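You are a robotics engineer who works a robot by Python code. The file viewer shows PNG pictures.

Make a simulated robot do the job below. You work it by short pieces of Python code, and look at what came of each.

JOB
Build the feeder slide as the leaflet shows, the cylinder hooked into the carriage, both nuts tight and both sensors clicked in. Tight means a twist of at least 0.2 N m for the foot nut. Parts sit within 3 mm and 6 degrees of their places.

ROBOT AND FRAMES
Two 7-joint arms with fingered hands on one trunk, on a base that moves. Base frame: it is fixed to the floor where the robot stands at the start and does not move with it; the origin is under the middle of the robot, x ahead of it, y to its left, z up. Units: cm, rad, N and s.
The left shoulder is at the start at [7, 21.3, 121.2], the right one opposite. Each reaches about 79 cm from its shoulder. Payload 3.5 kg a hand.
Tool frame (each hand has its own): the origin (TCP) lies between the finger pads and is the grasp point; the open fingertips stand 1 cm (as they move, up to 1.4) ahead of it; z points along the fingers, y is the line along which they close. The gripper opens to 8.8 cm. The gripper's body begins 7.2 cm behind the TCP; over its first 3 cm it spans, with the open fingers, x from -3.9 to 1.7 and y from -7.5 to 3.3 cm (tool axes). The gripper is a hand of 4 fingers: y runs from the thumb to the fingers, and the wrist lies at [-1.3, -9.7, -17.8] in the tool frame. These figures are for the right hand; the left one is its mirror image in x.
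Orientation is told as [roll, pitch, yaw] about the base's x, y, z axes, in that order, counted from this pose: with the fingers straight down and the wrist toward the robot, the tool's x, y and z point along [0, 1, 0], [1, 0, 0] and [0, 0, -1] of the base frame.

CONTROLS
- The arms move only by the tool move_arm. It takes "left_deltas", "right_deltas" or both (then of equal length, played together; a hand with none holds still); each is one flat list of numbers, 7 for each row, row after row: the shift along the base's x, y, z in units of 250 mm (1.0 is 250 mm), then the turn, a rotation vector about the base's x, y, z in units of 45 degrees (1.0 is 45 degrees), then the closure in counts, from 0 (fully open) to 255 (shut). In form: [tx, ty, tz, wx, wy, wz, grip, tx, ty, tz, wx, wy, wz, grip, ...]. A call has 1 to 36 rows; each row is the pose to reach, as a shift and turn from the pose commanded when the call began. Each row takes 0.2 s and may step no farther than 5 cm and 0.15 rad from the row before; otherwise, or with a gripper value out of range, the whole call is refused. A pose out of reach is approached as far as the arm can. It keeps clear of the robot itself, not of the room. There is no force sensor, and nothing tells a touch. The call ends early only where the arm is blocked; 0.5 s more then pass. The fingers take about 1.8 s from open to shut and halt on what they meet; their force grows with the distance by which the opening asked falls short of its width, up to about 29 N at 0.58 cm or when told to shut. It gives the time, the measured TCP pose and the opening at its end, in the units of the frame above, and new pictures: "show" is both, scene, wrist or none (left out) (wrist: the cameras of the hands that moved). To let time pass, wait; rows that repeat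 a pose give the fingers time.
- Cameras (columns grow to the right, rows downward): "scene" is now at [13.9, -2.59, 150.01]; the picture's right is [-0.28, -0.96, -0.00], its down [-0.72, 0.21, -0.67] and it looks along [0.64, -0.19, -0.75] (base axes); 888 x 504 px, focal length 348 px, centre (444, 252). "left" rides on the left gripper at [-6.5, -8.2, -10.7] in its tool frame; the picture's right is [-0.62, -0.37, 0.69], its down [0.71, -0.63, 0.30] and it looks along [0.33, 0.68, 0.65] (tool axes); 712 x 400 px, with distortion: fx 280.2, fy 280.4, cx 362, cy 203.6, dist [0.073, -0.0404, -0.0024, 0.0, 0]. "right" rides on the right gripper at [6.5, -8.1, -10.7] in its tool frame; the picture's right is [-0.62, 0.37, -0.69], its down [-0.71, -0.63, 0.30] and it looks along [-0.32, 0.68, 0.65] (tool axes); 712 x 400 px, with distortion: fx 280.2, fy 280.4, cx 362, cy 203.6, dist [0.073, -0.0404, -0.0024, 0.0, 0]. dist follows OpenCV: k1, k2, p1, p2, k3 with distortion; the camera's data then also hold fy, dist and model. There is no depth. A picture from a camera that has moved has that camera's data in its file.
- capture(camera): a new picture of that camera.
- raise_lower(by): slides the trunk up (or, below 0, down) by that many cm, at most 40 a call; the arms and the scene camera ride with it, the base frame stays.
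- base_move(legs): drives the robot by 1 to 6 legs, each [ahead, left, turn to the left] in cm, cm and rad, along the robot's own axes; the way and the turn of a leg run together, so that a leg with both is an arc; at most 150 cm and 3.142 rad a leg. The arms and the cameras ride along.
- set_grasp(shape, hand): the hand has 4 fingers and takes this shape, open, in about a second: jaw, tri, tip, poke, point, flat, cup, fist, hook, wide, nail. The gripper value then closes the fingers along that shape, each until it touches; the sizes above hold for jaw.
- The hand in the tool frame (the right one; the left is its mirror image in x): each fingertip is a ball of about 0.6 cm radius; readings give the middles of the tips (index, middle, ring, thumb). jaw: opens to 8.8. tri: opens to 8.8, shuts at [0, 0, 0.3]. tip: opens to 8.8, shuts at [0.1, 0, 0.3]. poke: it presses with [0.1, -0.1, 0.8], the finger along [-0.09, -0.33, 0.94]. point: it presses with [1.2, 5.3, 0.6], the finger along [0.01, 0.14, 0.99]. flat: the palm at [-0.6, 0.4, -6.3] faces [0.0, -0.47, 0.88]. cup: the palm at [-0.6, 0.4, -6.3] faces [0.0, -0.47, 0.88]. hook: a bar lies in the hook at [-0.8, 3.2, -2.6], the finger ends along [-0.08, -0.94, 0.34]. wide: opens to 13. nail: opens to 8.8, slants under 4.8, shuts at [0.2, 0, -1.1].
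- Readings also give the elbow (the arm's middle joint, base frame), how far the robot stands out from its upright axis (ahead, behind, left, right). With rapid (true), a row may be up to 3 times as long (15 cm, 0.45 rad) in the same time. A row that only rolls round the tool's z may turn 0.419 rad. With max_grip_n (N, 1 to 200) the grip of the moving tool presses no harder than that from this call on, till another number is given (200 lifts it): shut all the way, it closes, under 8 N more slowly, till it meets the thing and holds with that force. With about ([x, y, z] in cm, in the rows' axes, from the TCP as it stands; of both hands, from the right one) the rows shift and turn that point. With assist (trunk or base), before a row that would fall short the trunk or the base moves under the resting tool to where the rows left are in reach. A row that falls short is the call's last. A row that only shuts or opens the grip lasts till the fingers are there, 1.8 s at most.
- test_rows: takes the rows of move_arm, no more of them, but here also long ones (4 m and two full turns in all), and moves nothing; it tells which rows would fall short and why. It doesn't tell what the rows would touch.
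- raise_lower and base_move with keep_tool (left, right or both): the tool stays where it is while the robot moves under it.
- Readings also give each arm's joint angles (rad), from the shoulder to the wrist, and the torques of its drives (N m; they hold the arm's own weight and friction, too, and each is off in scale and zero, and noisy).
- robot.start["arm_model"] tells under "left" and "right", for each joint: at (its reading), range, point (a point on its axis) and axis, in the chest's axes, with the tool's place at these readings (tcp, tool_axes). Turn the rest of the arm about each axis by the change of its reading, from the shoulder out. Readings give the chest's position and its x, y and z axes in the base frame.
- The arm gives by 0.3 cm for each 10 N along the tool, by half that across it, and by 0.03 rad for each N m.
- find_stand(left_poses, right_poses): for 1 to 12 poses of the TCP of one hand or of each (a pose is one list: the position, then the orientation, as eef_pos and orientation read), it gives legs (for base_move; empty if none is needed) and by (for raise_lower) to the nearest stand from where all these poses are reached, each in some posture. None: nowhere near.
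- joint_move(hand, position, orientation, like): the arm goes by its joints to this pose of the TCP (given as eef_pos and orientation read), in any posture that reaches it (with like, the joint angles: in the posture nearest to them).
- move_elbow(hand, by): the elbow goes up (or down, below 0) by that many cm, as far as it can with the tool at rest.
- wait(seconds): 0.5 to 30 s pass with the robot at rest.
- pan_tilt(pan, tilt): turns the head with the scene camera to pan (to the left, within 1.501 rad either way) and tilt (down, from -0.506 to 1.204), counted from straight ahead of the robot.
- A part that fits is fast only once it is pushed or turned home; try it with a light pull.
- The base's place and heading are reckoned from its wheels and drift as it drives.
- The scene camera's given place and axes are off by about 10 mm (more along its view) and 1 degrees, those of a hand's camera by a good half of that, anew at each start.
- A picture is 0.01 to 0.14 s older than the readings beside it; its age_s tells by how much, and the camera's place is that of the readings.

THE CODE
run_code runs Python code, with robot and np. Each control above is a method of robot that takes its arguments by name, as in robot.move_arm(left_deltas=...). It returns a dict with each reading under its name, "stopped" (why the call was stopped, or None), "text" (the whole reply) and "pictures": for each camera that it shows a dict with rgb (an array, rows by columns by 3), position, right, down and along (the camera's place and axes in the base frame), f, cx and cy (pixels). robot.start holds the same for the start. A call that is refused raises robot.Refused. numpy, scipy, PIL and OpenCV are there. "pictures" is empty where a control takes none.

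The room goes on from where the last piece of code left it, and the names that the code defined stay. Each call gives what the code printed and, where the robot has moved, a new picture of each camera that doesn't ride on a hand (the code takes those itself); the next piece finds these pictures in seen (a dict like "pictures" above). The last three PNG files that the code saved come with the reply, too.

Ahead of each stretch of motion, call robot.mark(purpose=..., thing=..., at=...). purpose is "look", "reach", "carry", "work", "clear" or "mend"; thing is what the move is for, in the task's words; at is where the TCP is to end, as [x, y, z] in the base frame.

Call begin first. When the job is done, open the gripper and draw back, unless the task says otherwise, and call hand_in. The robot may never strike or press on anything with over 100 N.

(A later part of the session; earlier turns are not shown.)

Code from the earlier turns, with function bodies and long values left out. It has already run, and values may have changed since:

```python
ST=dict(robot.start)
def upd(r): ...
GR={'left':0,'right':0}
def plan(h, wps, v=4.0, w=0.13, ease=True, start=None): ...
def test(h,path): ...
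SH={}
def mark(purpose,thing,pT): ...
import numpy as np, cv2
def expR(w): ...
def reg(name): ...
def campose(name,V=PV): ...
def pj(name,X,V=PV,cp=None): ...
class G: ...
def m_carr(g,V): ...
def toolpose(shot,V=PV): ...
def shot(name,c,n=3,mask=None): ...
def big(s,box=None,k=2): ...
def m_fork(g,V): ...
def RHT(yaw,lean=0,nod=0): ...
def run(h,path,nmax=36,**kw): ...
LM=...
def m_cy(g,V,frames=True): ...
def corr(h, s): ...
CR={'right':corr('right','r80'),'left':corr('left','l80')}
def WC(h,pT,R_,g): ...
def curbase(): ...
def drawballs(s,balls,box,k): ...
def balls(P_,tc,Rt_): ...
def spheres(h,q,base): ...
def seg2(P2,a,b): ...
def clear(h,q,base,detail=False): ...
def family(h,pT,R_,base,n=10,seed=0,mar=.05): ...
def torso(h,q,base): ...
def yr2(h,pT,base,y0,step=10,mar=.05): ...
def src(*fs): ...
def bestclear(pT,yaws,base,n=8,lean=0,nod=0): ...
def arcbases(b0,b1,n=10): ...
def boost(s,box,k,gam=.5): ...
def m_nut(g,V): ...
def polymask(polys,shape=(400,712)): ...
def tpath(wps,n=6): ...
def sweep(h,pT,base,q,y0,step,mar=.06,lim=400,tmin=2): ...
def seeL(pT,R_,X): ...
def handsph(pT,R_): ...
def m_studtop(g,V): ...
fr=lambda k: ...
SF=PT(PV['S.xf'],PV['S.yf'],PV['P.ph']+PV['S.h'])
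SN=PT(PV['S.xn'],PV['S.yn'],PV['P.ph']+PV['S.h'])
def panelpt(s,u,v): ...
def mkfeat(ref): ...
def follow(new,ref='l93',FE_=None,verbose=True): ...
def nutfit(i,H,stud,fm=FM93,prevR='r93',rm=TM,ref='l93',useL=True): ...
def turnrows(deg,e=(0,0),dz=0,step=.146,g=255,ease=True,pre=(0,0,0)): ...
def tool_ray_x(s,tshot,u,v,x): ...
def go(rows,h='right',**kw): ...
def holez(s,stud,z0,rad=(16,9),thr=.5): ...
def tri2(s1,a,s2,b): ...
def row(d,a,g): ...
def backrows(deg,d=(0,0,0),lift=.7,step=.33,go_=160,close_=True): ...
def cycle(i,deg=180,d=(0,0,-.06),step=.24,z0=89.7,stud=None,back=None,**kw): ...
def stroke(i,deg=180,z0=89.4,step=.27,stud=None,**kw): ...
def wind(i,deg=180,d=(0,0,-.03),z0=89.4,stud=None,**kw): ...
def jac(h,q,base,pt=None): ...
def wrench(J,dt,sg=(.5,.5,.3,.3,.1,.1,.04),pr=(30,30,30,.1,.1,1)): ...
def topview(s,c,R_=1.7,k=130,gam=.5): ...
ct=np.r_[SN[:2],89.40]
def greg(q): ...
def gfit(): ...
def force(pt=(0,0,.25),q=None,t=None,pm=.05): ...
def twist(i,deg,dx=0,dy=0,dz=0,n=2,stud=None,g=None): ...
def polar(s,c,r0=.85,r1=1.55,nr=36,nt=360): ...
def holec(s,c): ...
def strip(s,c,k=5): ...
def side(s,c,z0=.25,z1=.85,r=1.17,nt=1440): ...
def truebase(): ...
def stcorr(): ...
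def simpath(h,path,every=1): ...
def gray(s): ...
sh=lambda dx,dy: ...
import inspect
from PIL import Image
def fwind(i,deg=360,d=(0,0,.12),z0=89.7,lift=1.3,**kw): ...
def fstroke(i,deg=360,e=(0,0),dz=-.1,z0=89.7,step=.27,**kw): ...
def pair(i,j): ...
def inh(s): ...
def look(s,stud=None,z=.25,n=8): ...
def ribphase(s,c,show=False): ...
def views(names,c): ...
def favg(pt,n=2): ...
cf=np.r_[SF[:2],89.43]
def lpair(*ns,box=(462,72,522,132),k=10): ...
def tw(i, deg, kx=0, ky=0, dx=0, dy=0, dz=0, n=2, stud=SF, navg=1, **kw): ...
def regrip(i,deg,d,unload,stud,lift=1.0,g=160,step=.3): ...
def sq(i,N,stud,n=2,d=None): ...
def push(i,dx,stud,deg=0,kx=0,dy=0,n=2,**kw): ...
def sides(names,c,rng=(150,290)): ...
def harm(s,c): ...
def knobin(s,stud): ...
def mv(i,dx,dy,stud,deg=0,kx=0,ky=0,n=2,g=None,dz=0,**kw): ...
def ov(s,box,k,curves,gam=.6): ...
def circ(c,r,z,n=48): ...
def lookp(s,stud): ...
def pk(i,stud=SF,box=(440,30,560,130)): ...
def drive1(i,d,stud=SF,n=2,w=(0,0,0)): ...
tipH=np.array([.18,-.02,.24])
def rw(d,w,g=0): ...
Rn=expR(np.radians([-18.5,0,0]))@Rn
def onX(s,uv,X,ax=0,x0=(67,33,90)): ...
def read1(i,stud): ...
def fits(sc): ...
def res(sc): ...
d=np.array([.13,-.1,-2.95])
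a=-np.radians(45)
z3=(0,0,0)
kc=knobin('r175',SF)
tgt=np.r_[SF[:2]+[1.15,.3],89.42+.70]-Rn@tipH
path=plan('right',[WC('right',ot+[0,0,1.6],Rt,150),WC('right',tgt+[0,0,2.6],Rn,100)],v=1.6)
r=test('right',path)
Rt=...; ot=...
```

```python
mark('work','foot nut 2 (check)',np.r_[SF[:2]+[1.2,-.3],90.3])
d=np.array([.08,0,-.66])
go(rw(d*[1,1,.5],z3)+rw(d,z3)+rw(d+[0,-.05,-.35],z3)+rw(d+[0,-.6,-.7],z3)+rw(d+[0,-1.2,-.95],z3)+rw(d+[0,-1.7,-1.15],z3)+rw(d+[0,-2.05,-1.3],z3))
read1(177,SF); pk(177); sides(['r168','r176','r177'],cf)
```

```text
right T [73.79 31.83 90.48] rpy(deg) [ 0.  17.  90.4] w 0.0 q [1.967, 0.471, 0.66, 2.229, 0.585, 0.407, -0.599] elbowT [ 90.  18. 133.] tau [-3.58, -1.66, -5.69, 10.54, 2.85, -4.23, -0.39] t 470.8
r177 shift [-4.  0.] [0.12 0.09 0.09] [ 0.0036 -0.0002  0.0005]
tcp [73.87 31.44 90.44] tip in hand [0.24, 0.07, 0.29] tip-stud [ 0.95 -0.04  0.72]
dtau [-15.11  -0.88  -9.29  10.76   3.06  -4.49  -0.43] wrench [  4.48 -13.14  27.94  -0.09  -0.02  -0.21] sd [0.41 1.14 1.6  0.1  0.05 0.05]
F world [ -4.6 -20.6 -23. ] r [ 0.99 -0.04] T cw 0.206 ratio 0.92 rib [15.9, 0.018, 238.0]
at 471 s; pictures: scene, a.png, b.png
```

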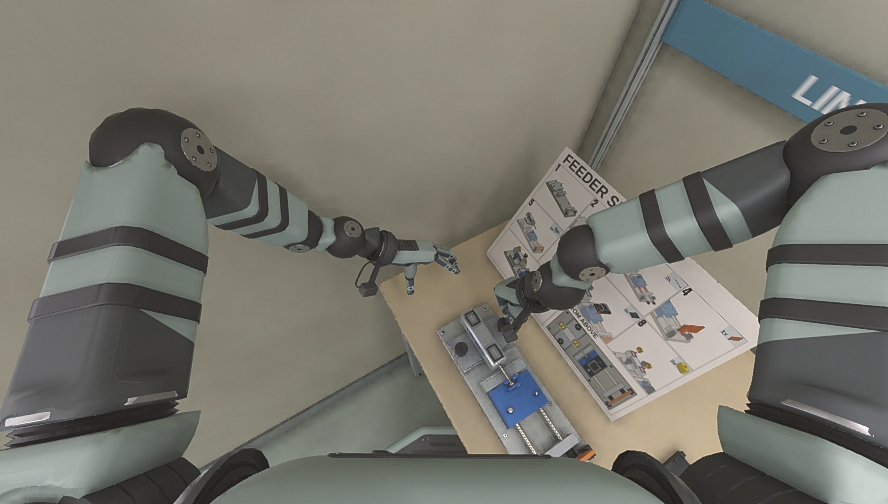

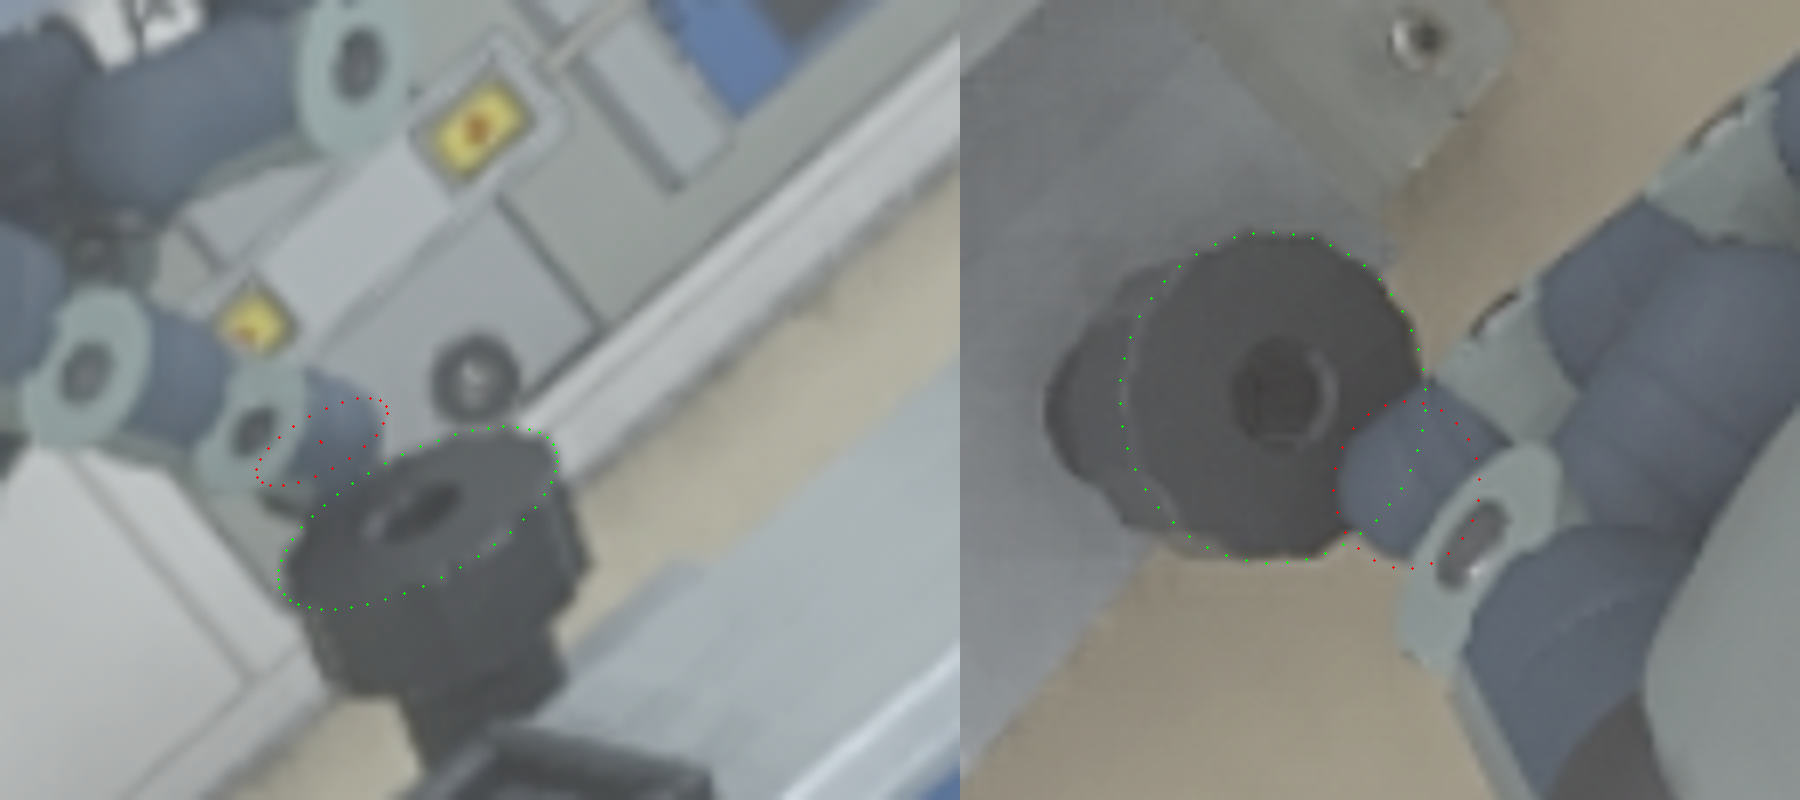

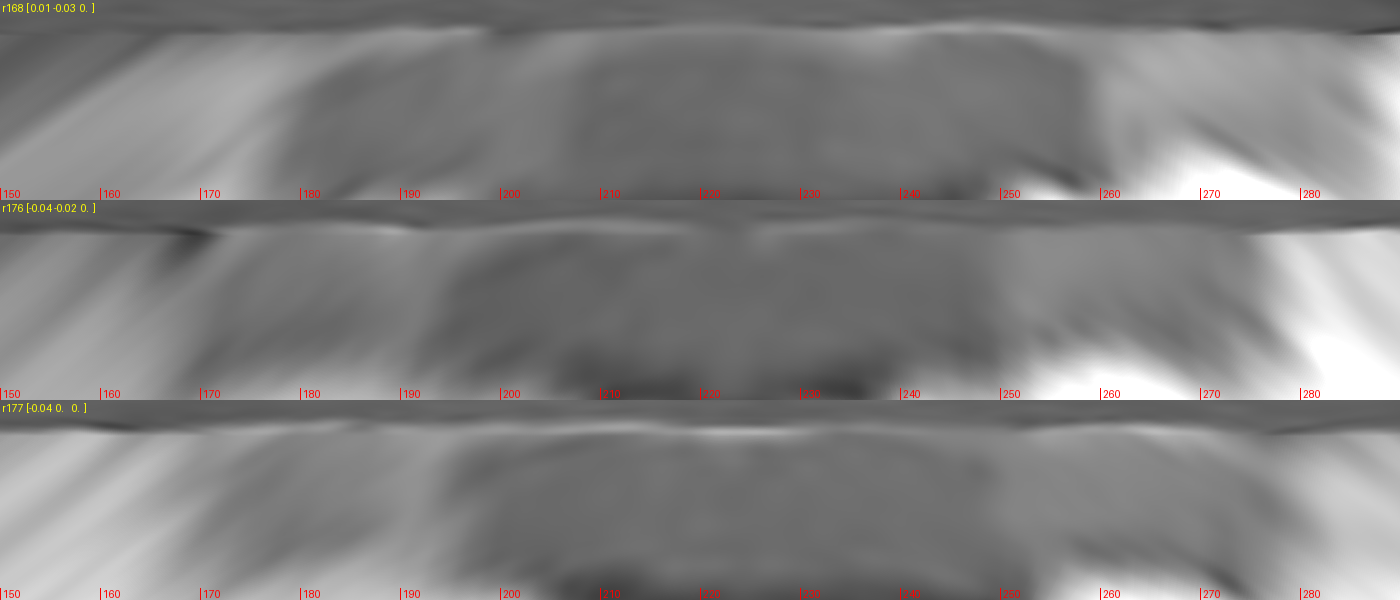

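```python
mark('clear','foot nut 2',np.r_[SF[:2]+[1.1,.3],91.5])
go(rw((0,1.0,.6),z3)+rw((0,1.9,1.35),z3)+rw((-.2,2.05,2.4),z3))
Rt,ot,tip=lookp('r178',SF); print(ribphase('r178',cf)); CR['right']=corr('right','r178')
tg=np.r_[SN[:2],92.2]; mark('reach','foot nut 1 (tighten)',np.r_[SN[:2],89.2])
path=plan('right',[WC('right',[69,31.6,93.0],expR(np.radians([-9,0,0]))@RHT(112),0),WC('right',tg,RHT(135),0)],v=2.5)
print(len(path)); simpath('right',path,3); r=test('right',path)
if 'every row' in r['text']:
    run('right',path); upd(robot.set_grasp(shape='tri',hand='right')); GR['right']=0
    go(row((0,0,0),0,160)); print(ST['right_fingertips']); kc=look('r179',SN); print((toolpose('r179')[1]-SN).round(2),ribphase('r179',ct),holec('r179',ct)-ct); big('r179').save('a.png')
```

```text
right T [73.85 32.26 91.54] rpy(deg) [ 0.1 18.8 90.8] w 0.0 q [1.995, 0.45, 0.698, 2.206, 0.639, 0.321, -0.565] elbowT [ 89.  18. 134.] tau [11.96, -0.05, 3.2, -0.03, -0.09, 0.18, 0.04] t 471.8
r178 shift [-2. -1.] [0.09 0.   0.04] [ 0.0024 -0.0011 -0.0003]
tcp [73.91 31.79 91.45] tip in hand [0.24, 0.07, 0.29] tip-stud [0.99 0.3  1.73]
(np.float64(17.5), np.float64(0.017), 272)
9
0 [73.2 32.2 91.9] [ 1.99  0.44  0.71  2.19  0.61  0.31 -0.63] 0.0 [ 89.  18. 134.] {'panel': (8.9, 7), 'wedge': (16.5, 3), 'wall': (22.2, 0)} 14.0
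3 [69.2 32.  93.1] [ 1.96  0.53  0.73  2.28  0.43  0.36 -0.99] 0.0 [ 91.  16. 133.] {'panel': (14.4, 7), 'wedge': (18.3, 2), 'wall': (20.7, 0)} 10.6
6 [64.8 31.8 92.7] [ 1.88  0.52  0.74  2.3   0.27  0.37 -1.35] 0.0 [ 91.  17. 131.] {'panel': (15.9, 1), 'wedge': (17.6, 1), 'wall': (20.5, 0)} 8.1
8 [63.1 31.7 92.3] [ 1.83  0.5   0.75  2.29  0.22  0.36 -1.49] 0.01 [ 91.  18. 130.] {'panel': (15.3, 1), 'wedge': (17.1, 1), 'wall': (20.7, 0)} 7.4
every row is in reach
right fingertips at the last pose, as now bent (base frame): [[69.9, 8.7, 92.0], [70.9, 8.7, 96.2], [72.3, 9.1, 96.9], [69.8, 8.2, 95.7]]
right T [63.02 31.89 92.31] rpy(deg) [  0.    0.  135.9] w 0.0 q [1.84, 0.532, 0.745, 2.33, 0.222, 0.384, -1.501] elbowT [ 91.  18. 130.] tau [10.53, -0.05, 3.36, 1.82, -0.65, 0.0, 0.04] t 474.0
right T [63.21 31.64 92.3 ] rpy(deg) [  0.1  -0.1 135.7] w 3.37 q [1.841, 0.534, 0.745, 2.33, 0.223, 0.384, -1.499] elbowT [ 91.  18. 130.] tau [10.82, -0.59, 3.54, 1.94, -0.7, 0.07, 0.03] t 476.7
[[0.7, 2.33, 0.27], [-0.69, 2.26, 0.33], [-2.11, -0.58, -4.55], [0.01, -2.29, 0.19]]
r179 shift [-2.5  0.5] [-0.01  0.07  0.05] [ 0.0018 -0.     -0.0009]
knob in hand [0.02 0.02 0.25] tcp z 92.22
[ 0.03 -0.    4.17] (np.float64(17.2), np.float64(0.011), 237) [-0.05158327 -0.03464578  0.        ]
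at 477 s; pictures: scene, a.png
```

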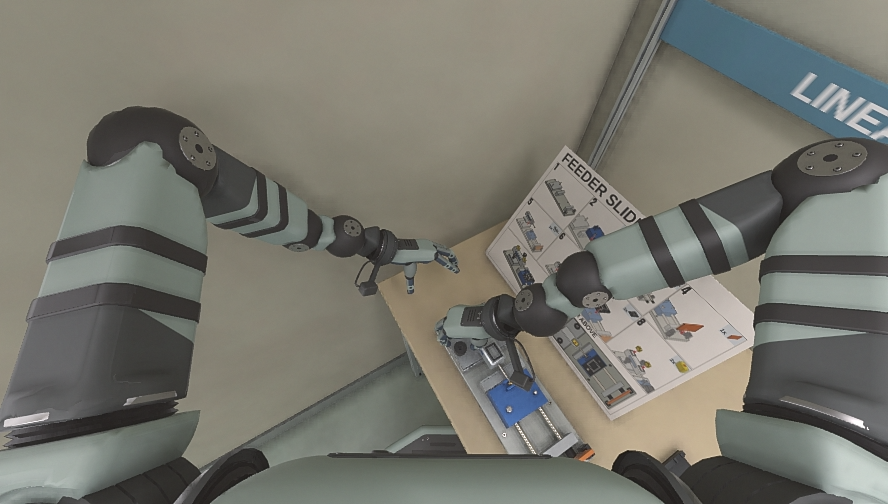

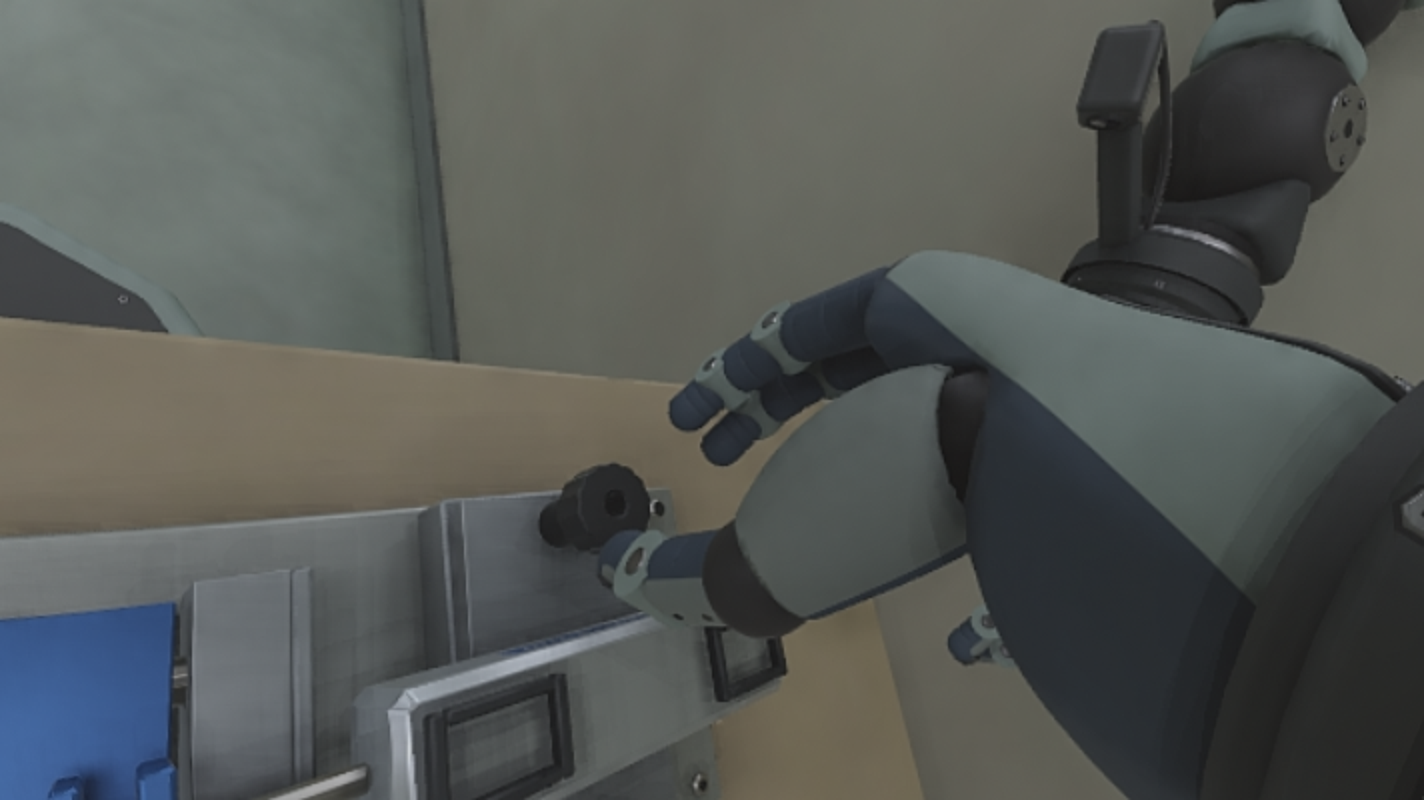

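```python
d=np.array([-.06,-.03,-3.02])
go(row(d*[.6,.6,.3],0,160)+row(d*[1,1,.7],0,160)+row(d*[1,1,.95],0,160)+row(d,0,160)+row(d,0,255)+row(d,0,255)*3,max_grip_n=15); print(ST['right_fingertips'],ST['right_gripper_width'])
look('r180',SN); kc=knobin('r180',SN); print(kc,ribphase('r180',ct))
if np.abs(kc[:2]).max()<.2:
    mark('work','foot nut 1 (tighten)',np.r_[SN[:2],89.2]); a=-np.radians(45)
    go(row(z3,a/2,255)+row(z3,a,255)+row(z3,a,255)+row(z3,a,160)); print(ST['right_fingertips'])
    look('r181',SN); kc=knobin('r181',SN); print(kc,ribphase('r181',ct)); views(['r179','r180','r181'],ct)
    shot('l181','left',6,mask=LM); follow('l181'); sides(['r170','r179','r181'],ct)
```

```text
right T [63.11 31.58 89.14] rpy(deg) [  0.1  -0.  135.7] w 1.85 q [1.74, 0.515, 0.716, 2.265, 0.157, 0.414, -1.588] elbowT [ 91.  18. 127.] tau [11.63, -0.44, 3.73, 2.06, -0.8, 0.22, 0.01] t 479.7
[[0.86, 1.27, 0.3], [-0.79, 1.37, 0.2], [-2.08, -0.53, -5.18], [0.13, -1.7, 0.18]] 1.85
r180 shift [-3.5  1. ] [-0.03  0.08  0.12] [ 0.0014  0.0012 -0.0005]
knob in hand [-0.1  -0.02  0.25] tcp z 89.13
[-0.03254792 -0.04291348  0.29986031] (np.float64(15.1), np.float64(0.013), 152)
right T [63.03 31.66 89.28] rpy(deg) [ 0.1  0.  91. ] w 3.18 q [1.695, 0.14, 0.869, 2.379, 0.948, 1.025, -0.042] elbowT [ 83.  26. 126.] tau [11.02, 0.06, 2.66, 2.26, -0.02, 0.45, 0.02] t 482.7
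[[0.65, 2.2, 0.42], [-0.7, 2.19, 0.43], [-2.13, -0.57, -4.62], [-0.19, -2.32, 0.13]]
r181 shift [-7.5  5.5] [0.03 0.28 0.35] [-0.001   0.0003 -0.0029]
knob in hand [-0.1  -0.23  0.25] tcp z 89.5
[-0.22410393  0.22244069  0.29937184] (np.float64(18.7), np.float64(0.019), 261)
l181 follow n 15 res 0.08 0.86
at 483 s; pictures: scene, a.png, b.png
```

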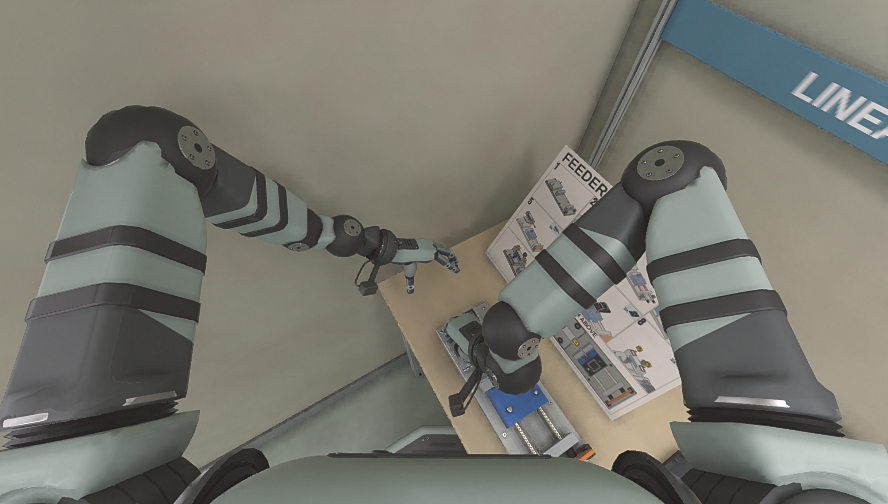

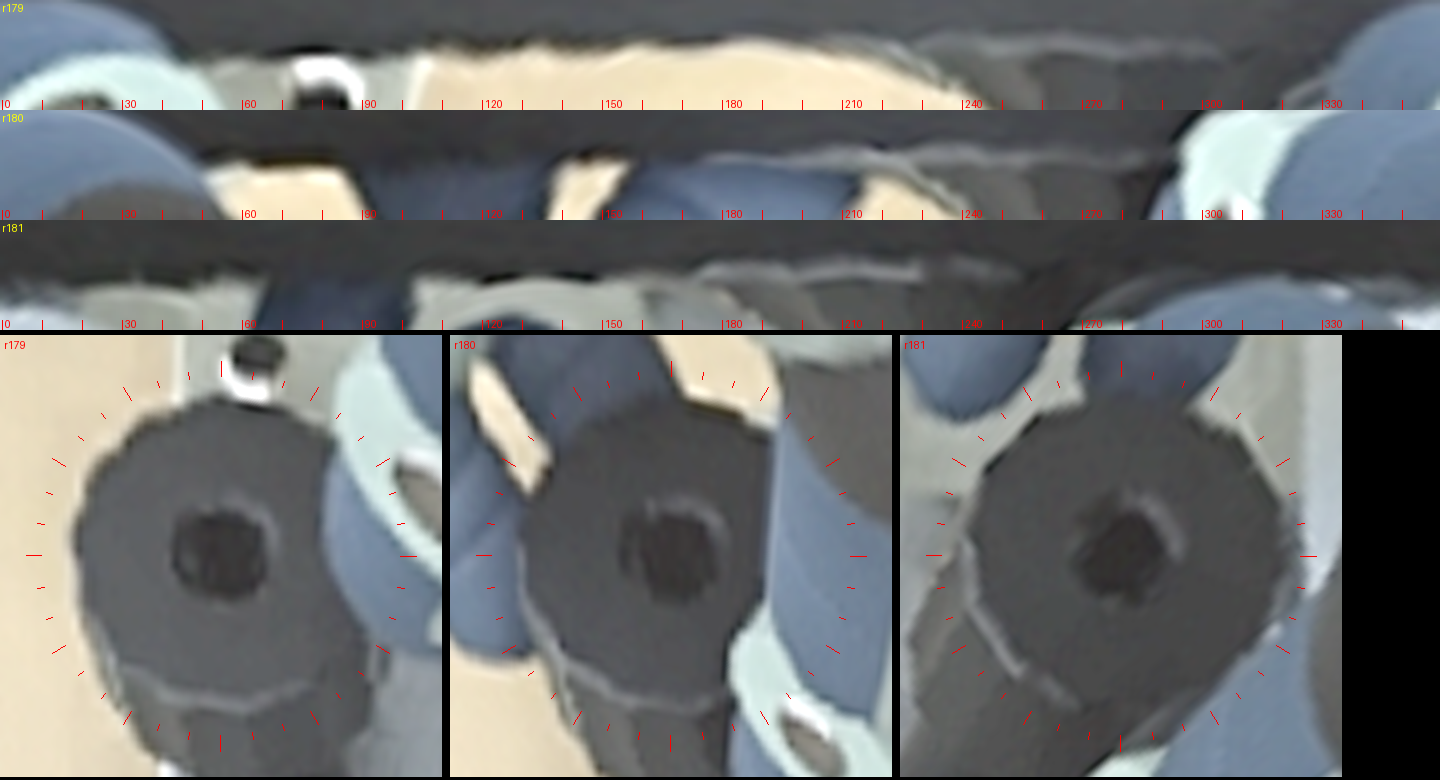

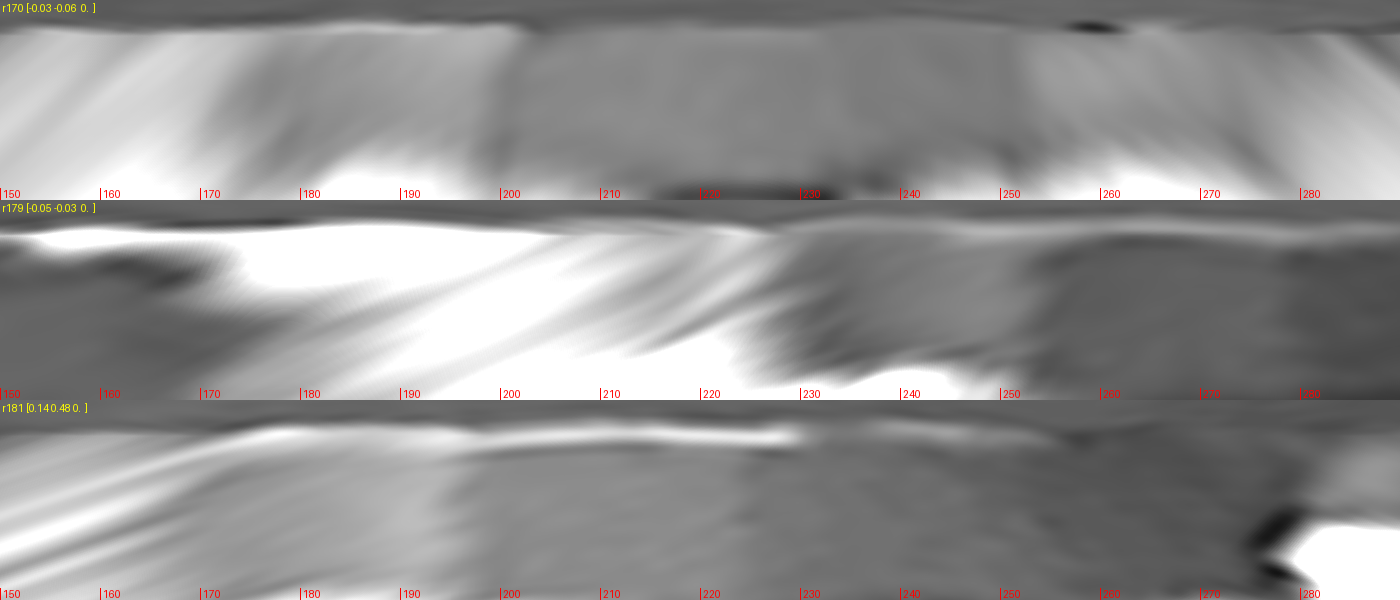

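```python
print([k for k in SH][:400])
W=Image.new('RGB',(1424,1600)); W.paste(big('r87'),(0,0)); W.paste(big('r88'),(0,800)); W.save('a.png')
for s in ['r87','r88','r121','r122','r91']: print(s,toolpose(s)[1].round(1),campose(s)[0].round(1),SH[s]['stand'])
```

```text
['s1', 'l1', 'r1', 'r2', 's2', 'l2', 'r3', 's3', 'l3', 'r4', 'r5', 'r6', 's6', 'l6', 'r7', 's7', 'l7', 'r8', 's8', 'l8', 'r9', 'r10', 'r10b', 's10', 'l10', 'r11', 'r12', 's12', 'l12', 'r13', 'l13', 'r14', 'l14', 's14', 'r15', 'l15', 's15', 'r16', 'l16', 'r17', 'l17', 'r18', 'l18', 's18', 'r19', 'r20', 'r21', 'r22', 's22', 'l22', 'r23', 's23', 'l23', 'r24', 's24', 'l24', 'r25', 's25', 'l25', 'r26', 'l26', 's26', 'r27', 'l27', 'r28', 'l28', 's28', 'r29', 's29', 'l29', 'r30', 's30', 'l30', 'r31', 's31', 'l31', 'r32', 'r33', 'r34', 'r35', 'l35', 'r36', 'r37', 'l37', 'r38', 'r39', 'r40', 'l40', 'r41', 'l41', 'r42', 'l42', 'r43', 'l43', 'r44', 'l44', 'r45', 's45', 'l45', 'r46', 'l46', 'r47', 'l47', 'r48', 'l48', 's48', 'r49', 'l49', 'r50', 'l50', 'r51', 'l51', 's51', 'r52', 'l52', 'r53', 'l53', 'r54', 'l54', 'r55', 'l55', 's55', 'r56', 'l56', 's56', 'r57', 'l57', 'r58', 'l58', 'r59', 'l59', 'r60', 'l60', 'r61', 'l61', 'r62', 'l62', 'r63', 'r64', 'l64', 'r65', 'l65', 'r66', 's66', 'l66', 'r67', 's67', 'r68', 'l68', 'r69', 'l69', 'r70', 'l70', 'r71', 'l71', 'r72', 'l72', 'r73', 'l73', 'r74', 'r75', 'r76', 's76', 'l76', 'l77', 'r77', 'l78', 'r79', 's79', 's80', 'r80', 'l80', 'r81', 'l81', 's81', 'r82', 'l82', 'r83', 'l83', 'r84', 'l84', 'r85', 'l85', 'r86', 's86', 'l86', 's86b', 's81x', 'r87', 's87', 'l87', 'r88', 's88', 'r89', 'r90', 'r91', 's91', 'r92', 'l92', 'r93', 'l93', 'r94', 'l94', 'r95', 'l95', 'r96', 'l96', 'r97', 'l97', 'r98', 'l98', 'r99', 'l99', 'r100a', 'l100a', 'r100', 'l100', 'r101a', 'l101a', 'r101',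 'l101', 'r102a', 'l102a', 'r102', 'l102', 'r103a', 'l103a', 'r103', 'l103', 'r104a', 'l104a', 'r104', 'l104', 'r105a', 'l105a', 'r105', 'l105', 'r106a', 'l106a', 'r106', 'l106', 'r107a', 'l107a', 'r108o', 'l108o', 'r109', 'l109', 'r110', 'l110', 'r111', 'r112', 'r113', 'r114', 'r115', 'r116', 'r117', 'r118', 'r119', 'r120', 'l120', 'r121', 'l121', 'r122', 'r123', 'r124', 'r125', 'l125', 'r126', 'l126', 'r127', 'l127', 'r128', 'l128', 'r129', 'l129', 's129', 'r130', 'l130', 'r131', 'l131', 'r132', 'l132', 'r133', 'l133', 'r134', 'l134', 'r135', 'l135', 'r136', 'l136', 'r137', 'l137', 'r138', 'r139', 'l139', 'r140', 'l140', 'r141', 'l141', 'r142', 'l142', 'r143', 'r144', 'l144', 'r145', 'l145', 'r146', 'l146', 'r147', 'r148', 'r149', 'r150', 'l150', 'r151', 'r152', 'r153', 'r154', 'r155', 'r156', 'r157', 'l157', 'r158', 'l158', 'r159', 'l159', 'r160', 'l160', 'r161', 'l161', 'r162', 'l162', 'r163', 'l163', 'r164', 'l164', 'r165', 'l165', 'r166', 'l166', 'r167', 'l167', 'r168', 'l168', 'r169', 'l169', 'r170', 'l170', 'r171', 'l171', 'r172', 'l172', 'r173', 'r174', 'r175', 'r176', 'l176', 'r177', 'l177', 'r178', 'r179', 'r180', 'r181', 'l181']
r87 [107.2  -6.3  99.2] [ 98.7 -10.7 109.8] 2
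r88 [110.6  -8.2  88.1] [103.7 -14.9  98.7] 2
r121 [108.1  30.9 104.1] [102.8  22.9 114.7] 3
r122 [107.5  31.2  88.3] [102.2  23.2  99. ] 3
r91 [107.4  -4.8  92. ] [103.2 -13.5 102.6] 2
at 483 s; pictures: a.png
```

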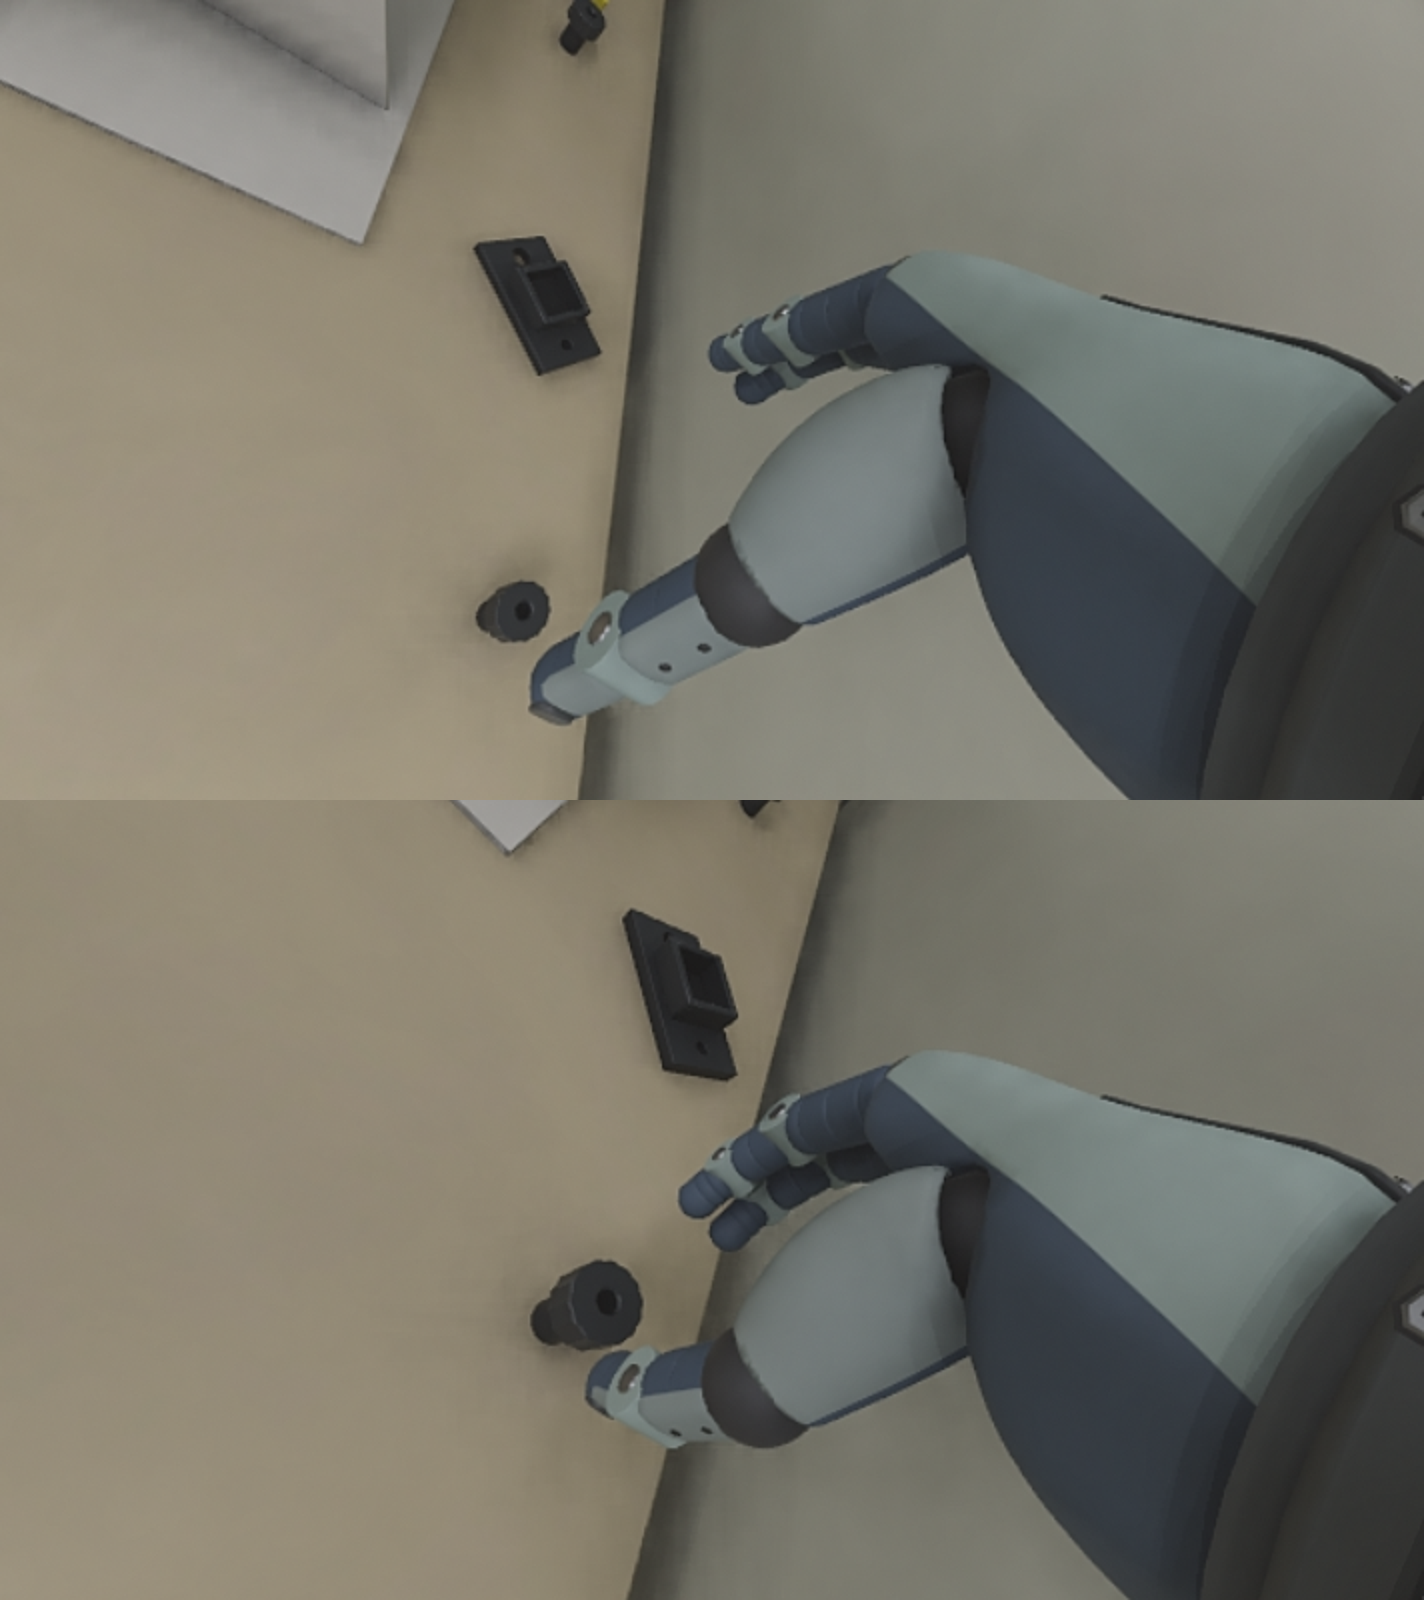

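```python
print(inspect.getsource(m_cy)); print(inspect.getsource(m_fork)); 
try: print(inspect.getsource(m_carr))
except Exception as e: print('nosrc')
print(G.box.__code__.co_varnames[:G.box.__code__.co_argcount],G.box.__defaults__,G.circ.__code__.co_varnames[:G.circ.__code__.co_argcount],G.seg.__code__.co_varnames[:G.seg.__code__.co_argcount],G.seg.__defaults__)
def leaf(s,y0=49.8,y1=7.7,v0=0,v1=30.2,k=30):
    yy=np.linspace(y0,y1,int(abs(y1-y0)*k)); vv=np.linspace(v1,v0,int((v1-v0)*k)); Y_,V_=np.meshgrid(yy,vv); u=np.array([15.3,26.])/30.17
    P_=np.c_[81.4+u[0]*V_.ravel()-.2,Y_.ravel(),82.3+u[1]*V_.ravel()+.1]; uv=pj(s,P_).astype(np.float32)
    return Image.fromarray(np.clip(cv2.remap(SH[s]['rgb'].astype(np.float32),uv[:,0].reshape(Y_.shape),uv[:,1].reshape(Y_.shape),cv2.INTER_CUBIC)*1.3,0,255).astype(np.uint8))
best=[]
for s in SH:
    if s[0]!='r' or s in('r10b',): continue
    try: reg(s); o=campose(s)[0]; P_=np.array([[83.5,y,86] for y in (12,20,28)]); uv=pj(s,P_)
    except Exception as e: continue
    if (uv[:,0]>0).all() and (uv[:,0]<420).all() and (uv[:,1]>0).all() and (uv[:,1]<400).all() and o[0]<83: best.append((round(np.linalg.norm(uv[0]-uv[2])),s))
print(sorted(best)[::-1][:12])
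W=Image.new('RGB',(1424,1600)); W.paste(big('r121'),(0,0)); W.paste(big('r122'),(0,800)); W.save('a.png')
b=[s for _,s in sorted(best)[::-1][:12]]
W=Image.new('RGB',(1500,1500))
for i,s in enumerate(b[:6]): W.paste(leaf(s,34,7.7,0,17,28),(750*(i%2),490*(i//2)))
W.save('b.png')
```

```text
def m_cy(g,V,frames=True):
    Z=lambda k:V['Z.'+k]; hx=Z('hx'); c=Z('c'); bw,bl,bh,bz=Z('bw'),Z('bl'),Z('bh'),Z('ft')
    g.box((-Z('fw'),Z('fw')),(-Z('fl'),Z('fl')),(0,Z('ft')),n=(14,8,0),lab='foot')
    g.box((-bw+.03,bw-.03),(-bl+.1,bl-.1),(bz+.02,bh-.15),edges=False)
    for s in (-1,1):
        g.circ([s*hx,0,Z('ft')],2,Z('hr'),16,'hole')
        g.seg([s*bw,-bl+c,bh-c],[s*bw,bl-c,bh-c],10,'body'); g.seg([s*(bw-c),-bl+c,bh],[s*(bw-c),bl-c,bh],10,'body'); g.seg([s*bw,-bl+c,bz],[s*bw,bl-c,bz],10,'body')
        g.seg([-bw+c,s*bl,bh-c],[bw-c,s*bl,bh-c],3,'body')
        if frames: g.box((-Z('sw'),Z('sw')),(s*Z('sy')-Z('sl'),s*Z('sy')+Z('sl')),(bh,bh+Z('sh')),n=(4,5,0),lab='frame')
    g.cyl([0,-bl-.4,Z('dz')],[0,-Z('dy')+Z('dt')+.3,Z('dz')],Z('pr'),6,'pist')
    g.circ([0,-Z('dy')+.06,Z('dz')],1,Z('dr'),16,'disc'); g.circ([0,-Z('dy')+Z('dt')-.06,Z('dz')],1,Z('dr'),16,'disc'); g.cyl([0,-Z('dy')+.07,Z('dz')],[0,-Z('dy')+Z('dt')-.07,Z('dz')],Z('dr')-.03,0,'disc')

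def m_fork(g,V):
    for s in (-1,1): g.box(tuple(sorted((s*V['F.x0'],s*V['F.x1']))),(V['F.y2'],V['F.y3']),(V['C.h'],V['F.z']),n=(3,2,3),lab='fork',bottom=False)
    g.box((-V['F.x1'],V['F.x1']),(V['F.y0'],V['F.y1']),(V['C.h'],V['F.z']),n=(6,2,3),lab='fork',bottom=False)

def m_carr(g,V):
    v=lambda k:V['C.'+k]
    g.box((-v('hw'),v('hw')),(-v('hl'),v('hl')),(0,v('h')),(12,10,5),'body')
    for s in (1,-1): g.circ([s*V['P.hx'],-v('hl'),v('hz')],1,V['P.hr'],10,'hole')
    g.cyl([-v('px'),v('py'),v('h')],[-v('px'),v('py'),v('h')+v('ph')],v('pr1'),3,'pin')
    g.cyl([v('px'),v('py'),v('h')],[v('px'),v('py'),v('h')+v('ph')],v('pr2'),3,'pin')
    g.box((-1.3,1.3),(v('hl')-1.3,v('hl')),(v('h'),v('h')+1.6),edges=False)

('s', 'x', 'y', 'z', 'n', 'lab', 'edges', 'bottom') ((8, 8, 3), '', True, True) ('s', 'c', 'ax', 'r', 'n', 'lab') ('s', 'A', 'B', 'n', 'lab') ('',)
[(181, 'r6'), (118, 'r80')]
at 483 s; pictures: a.png, b.png
```

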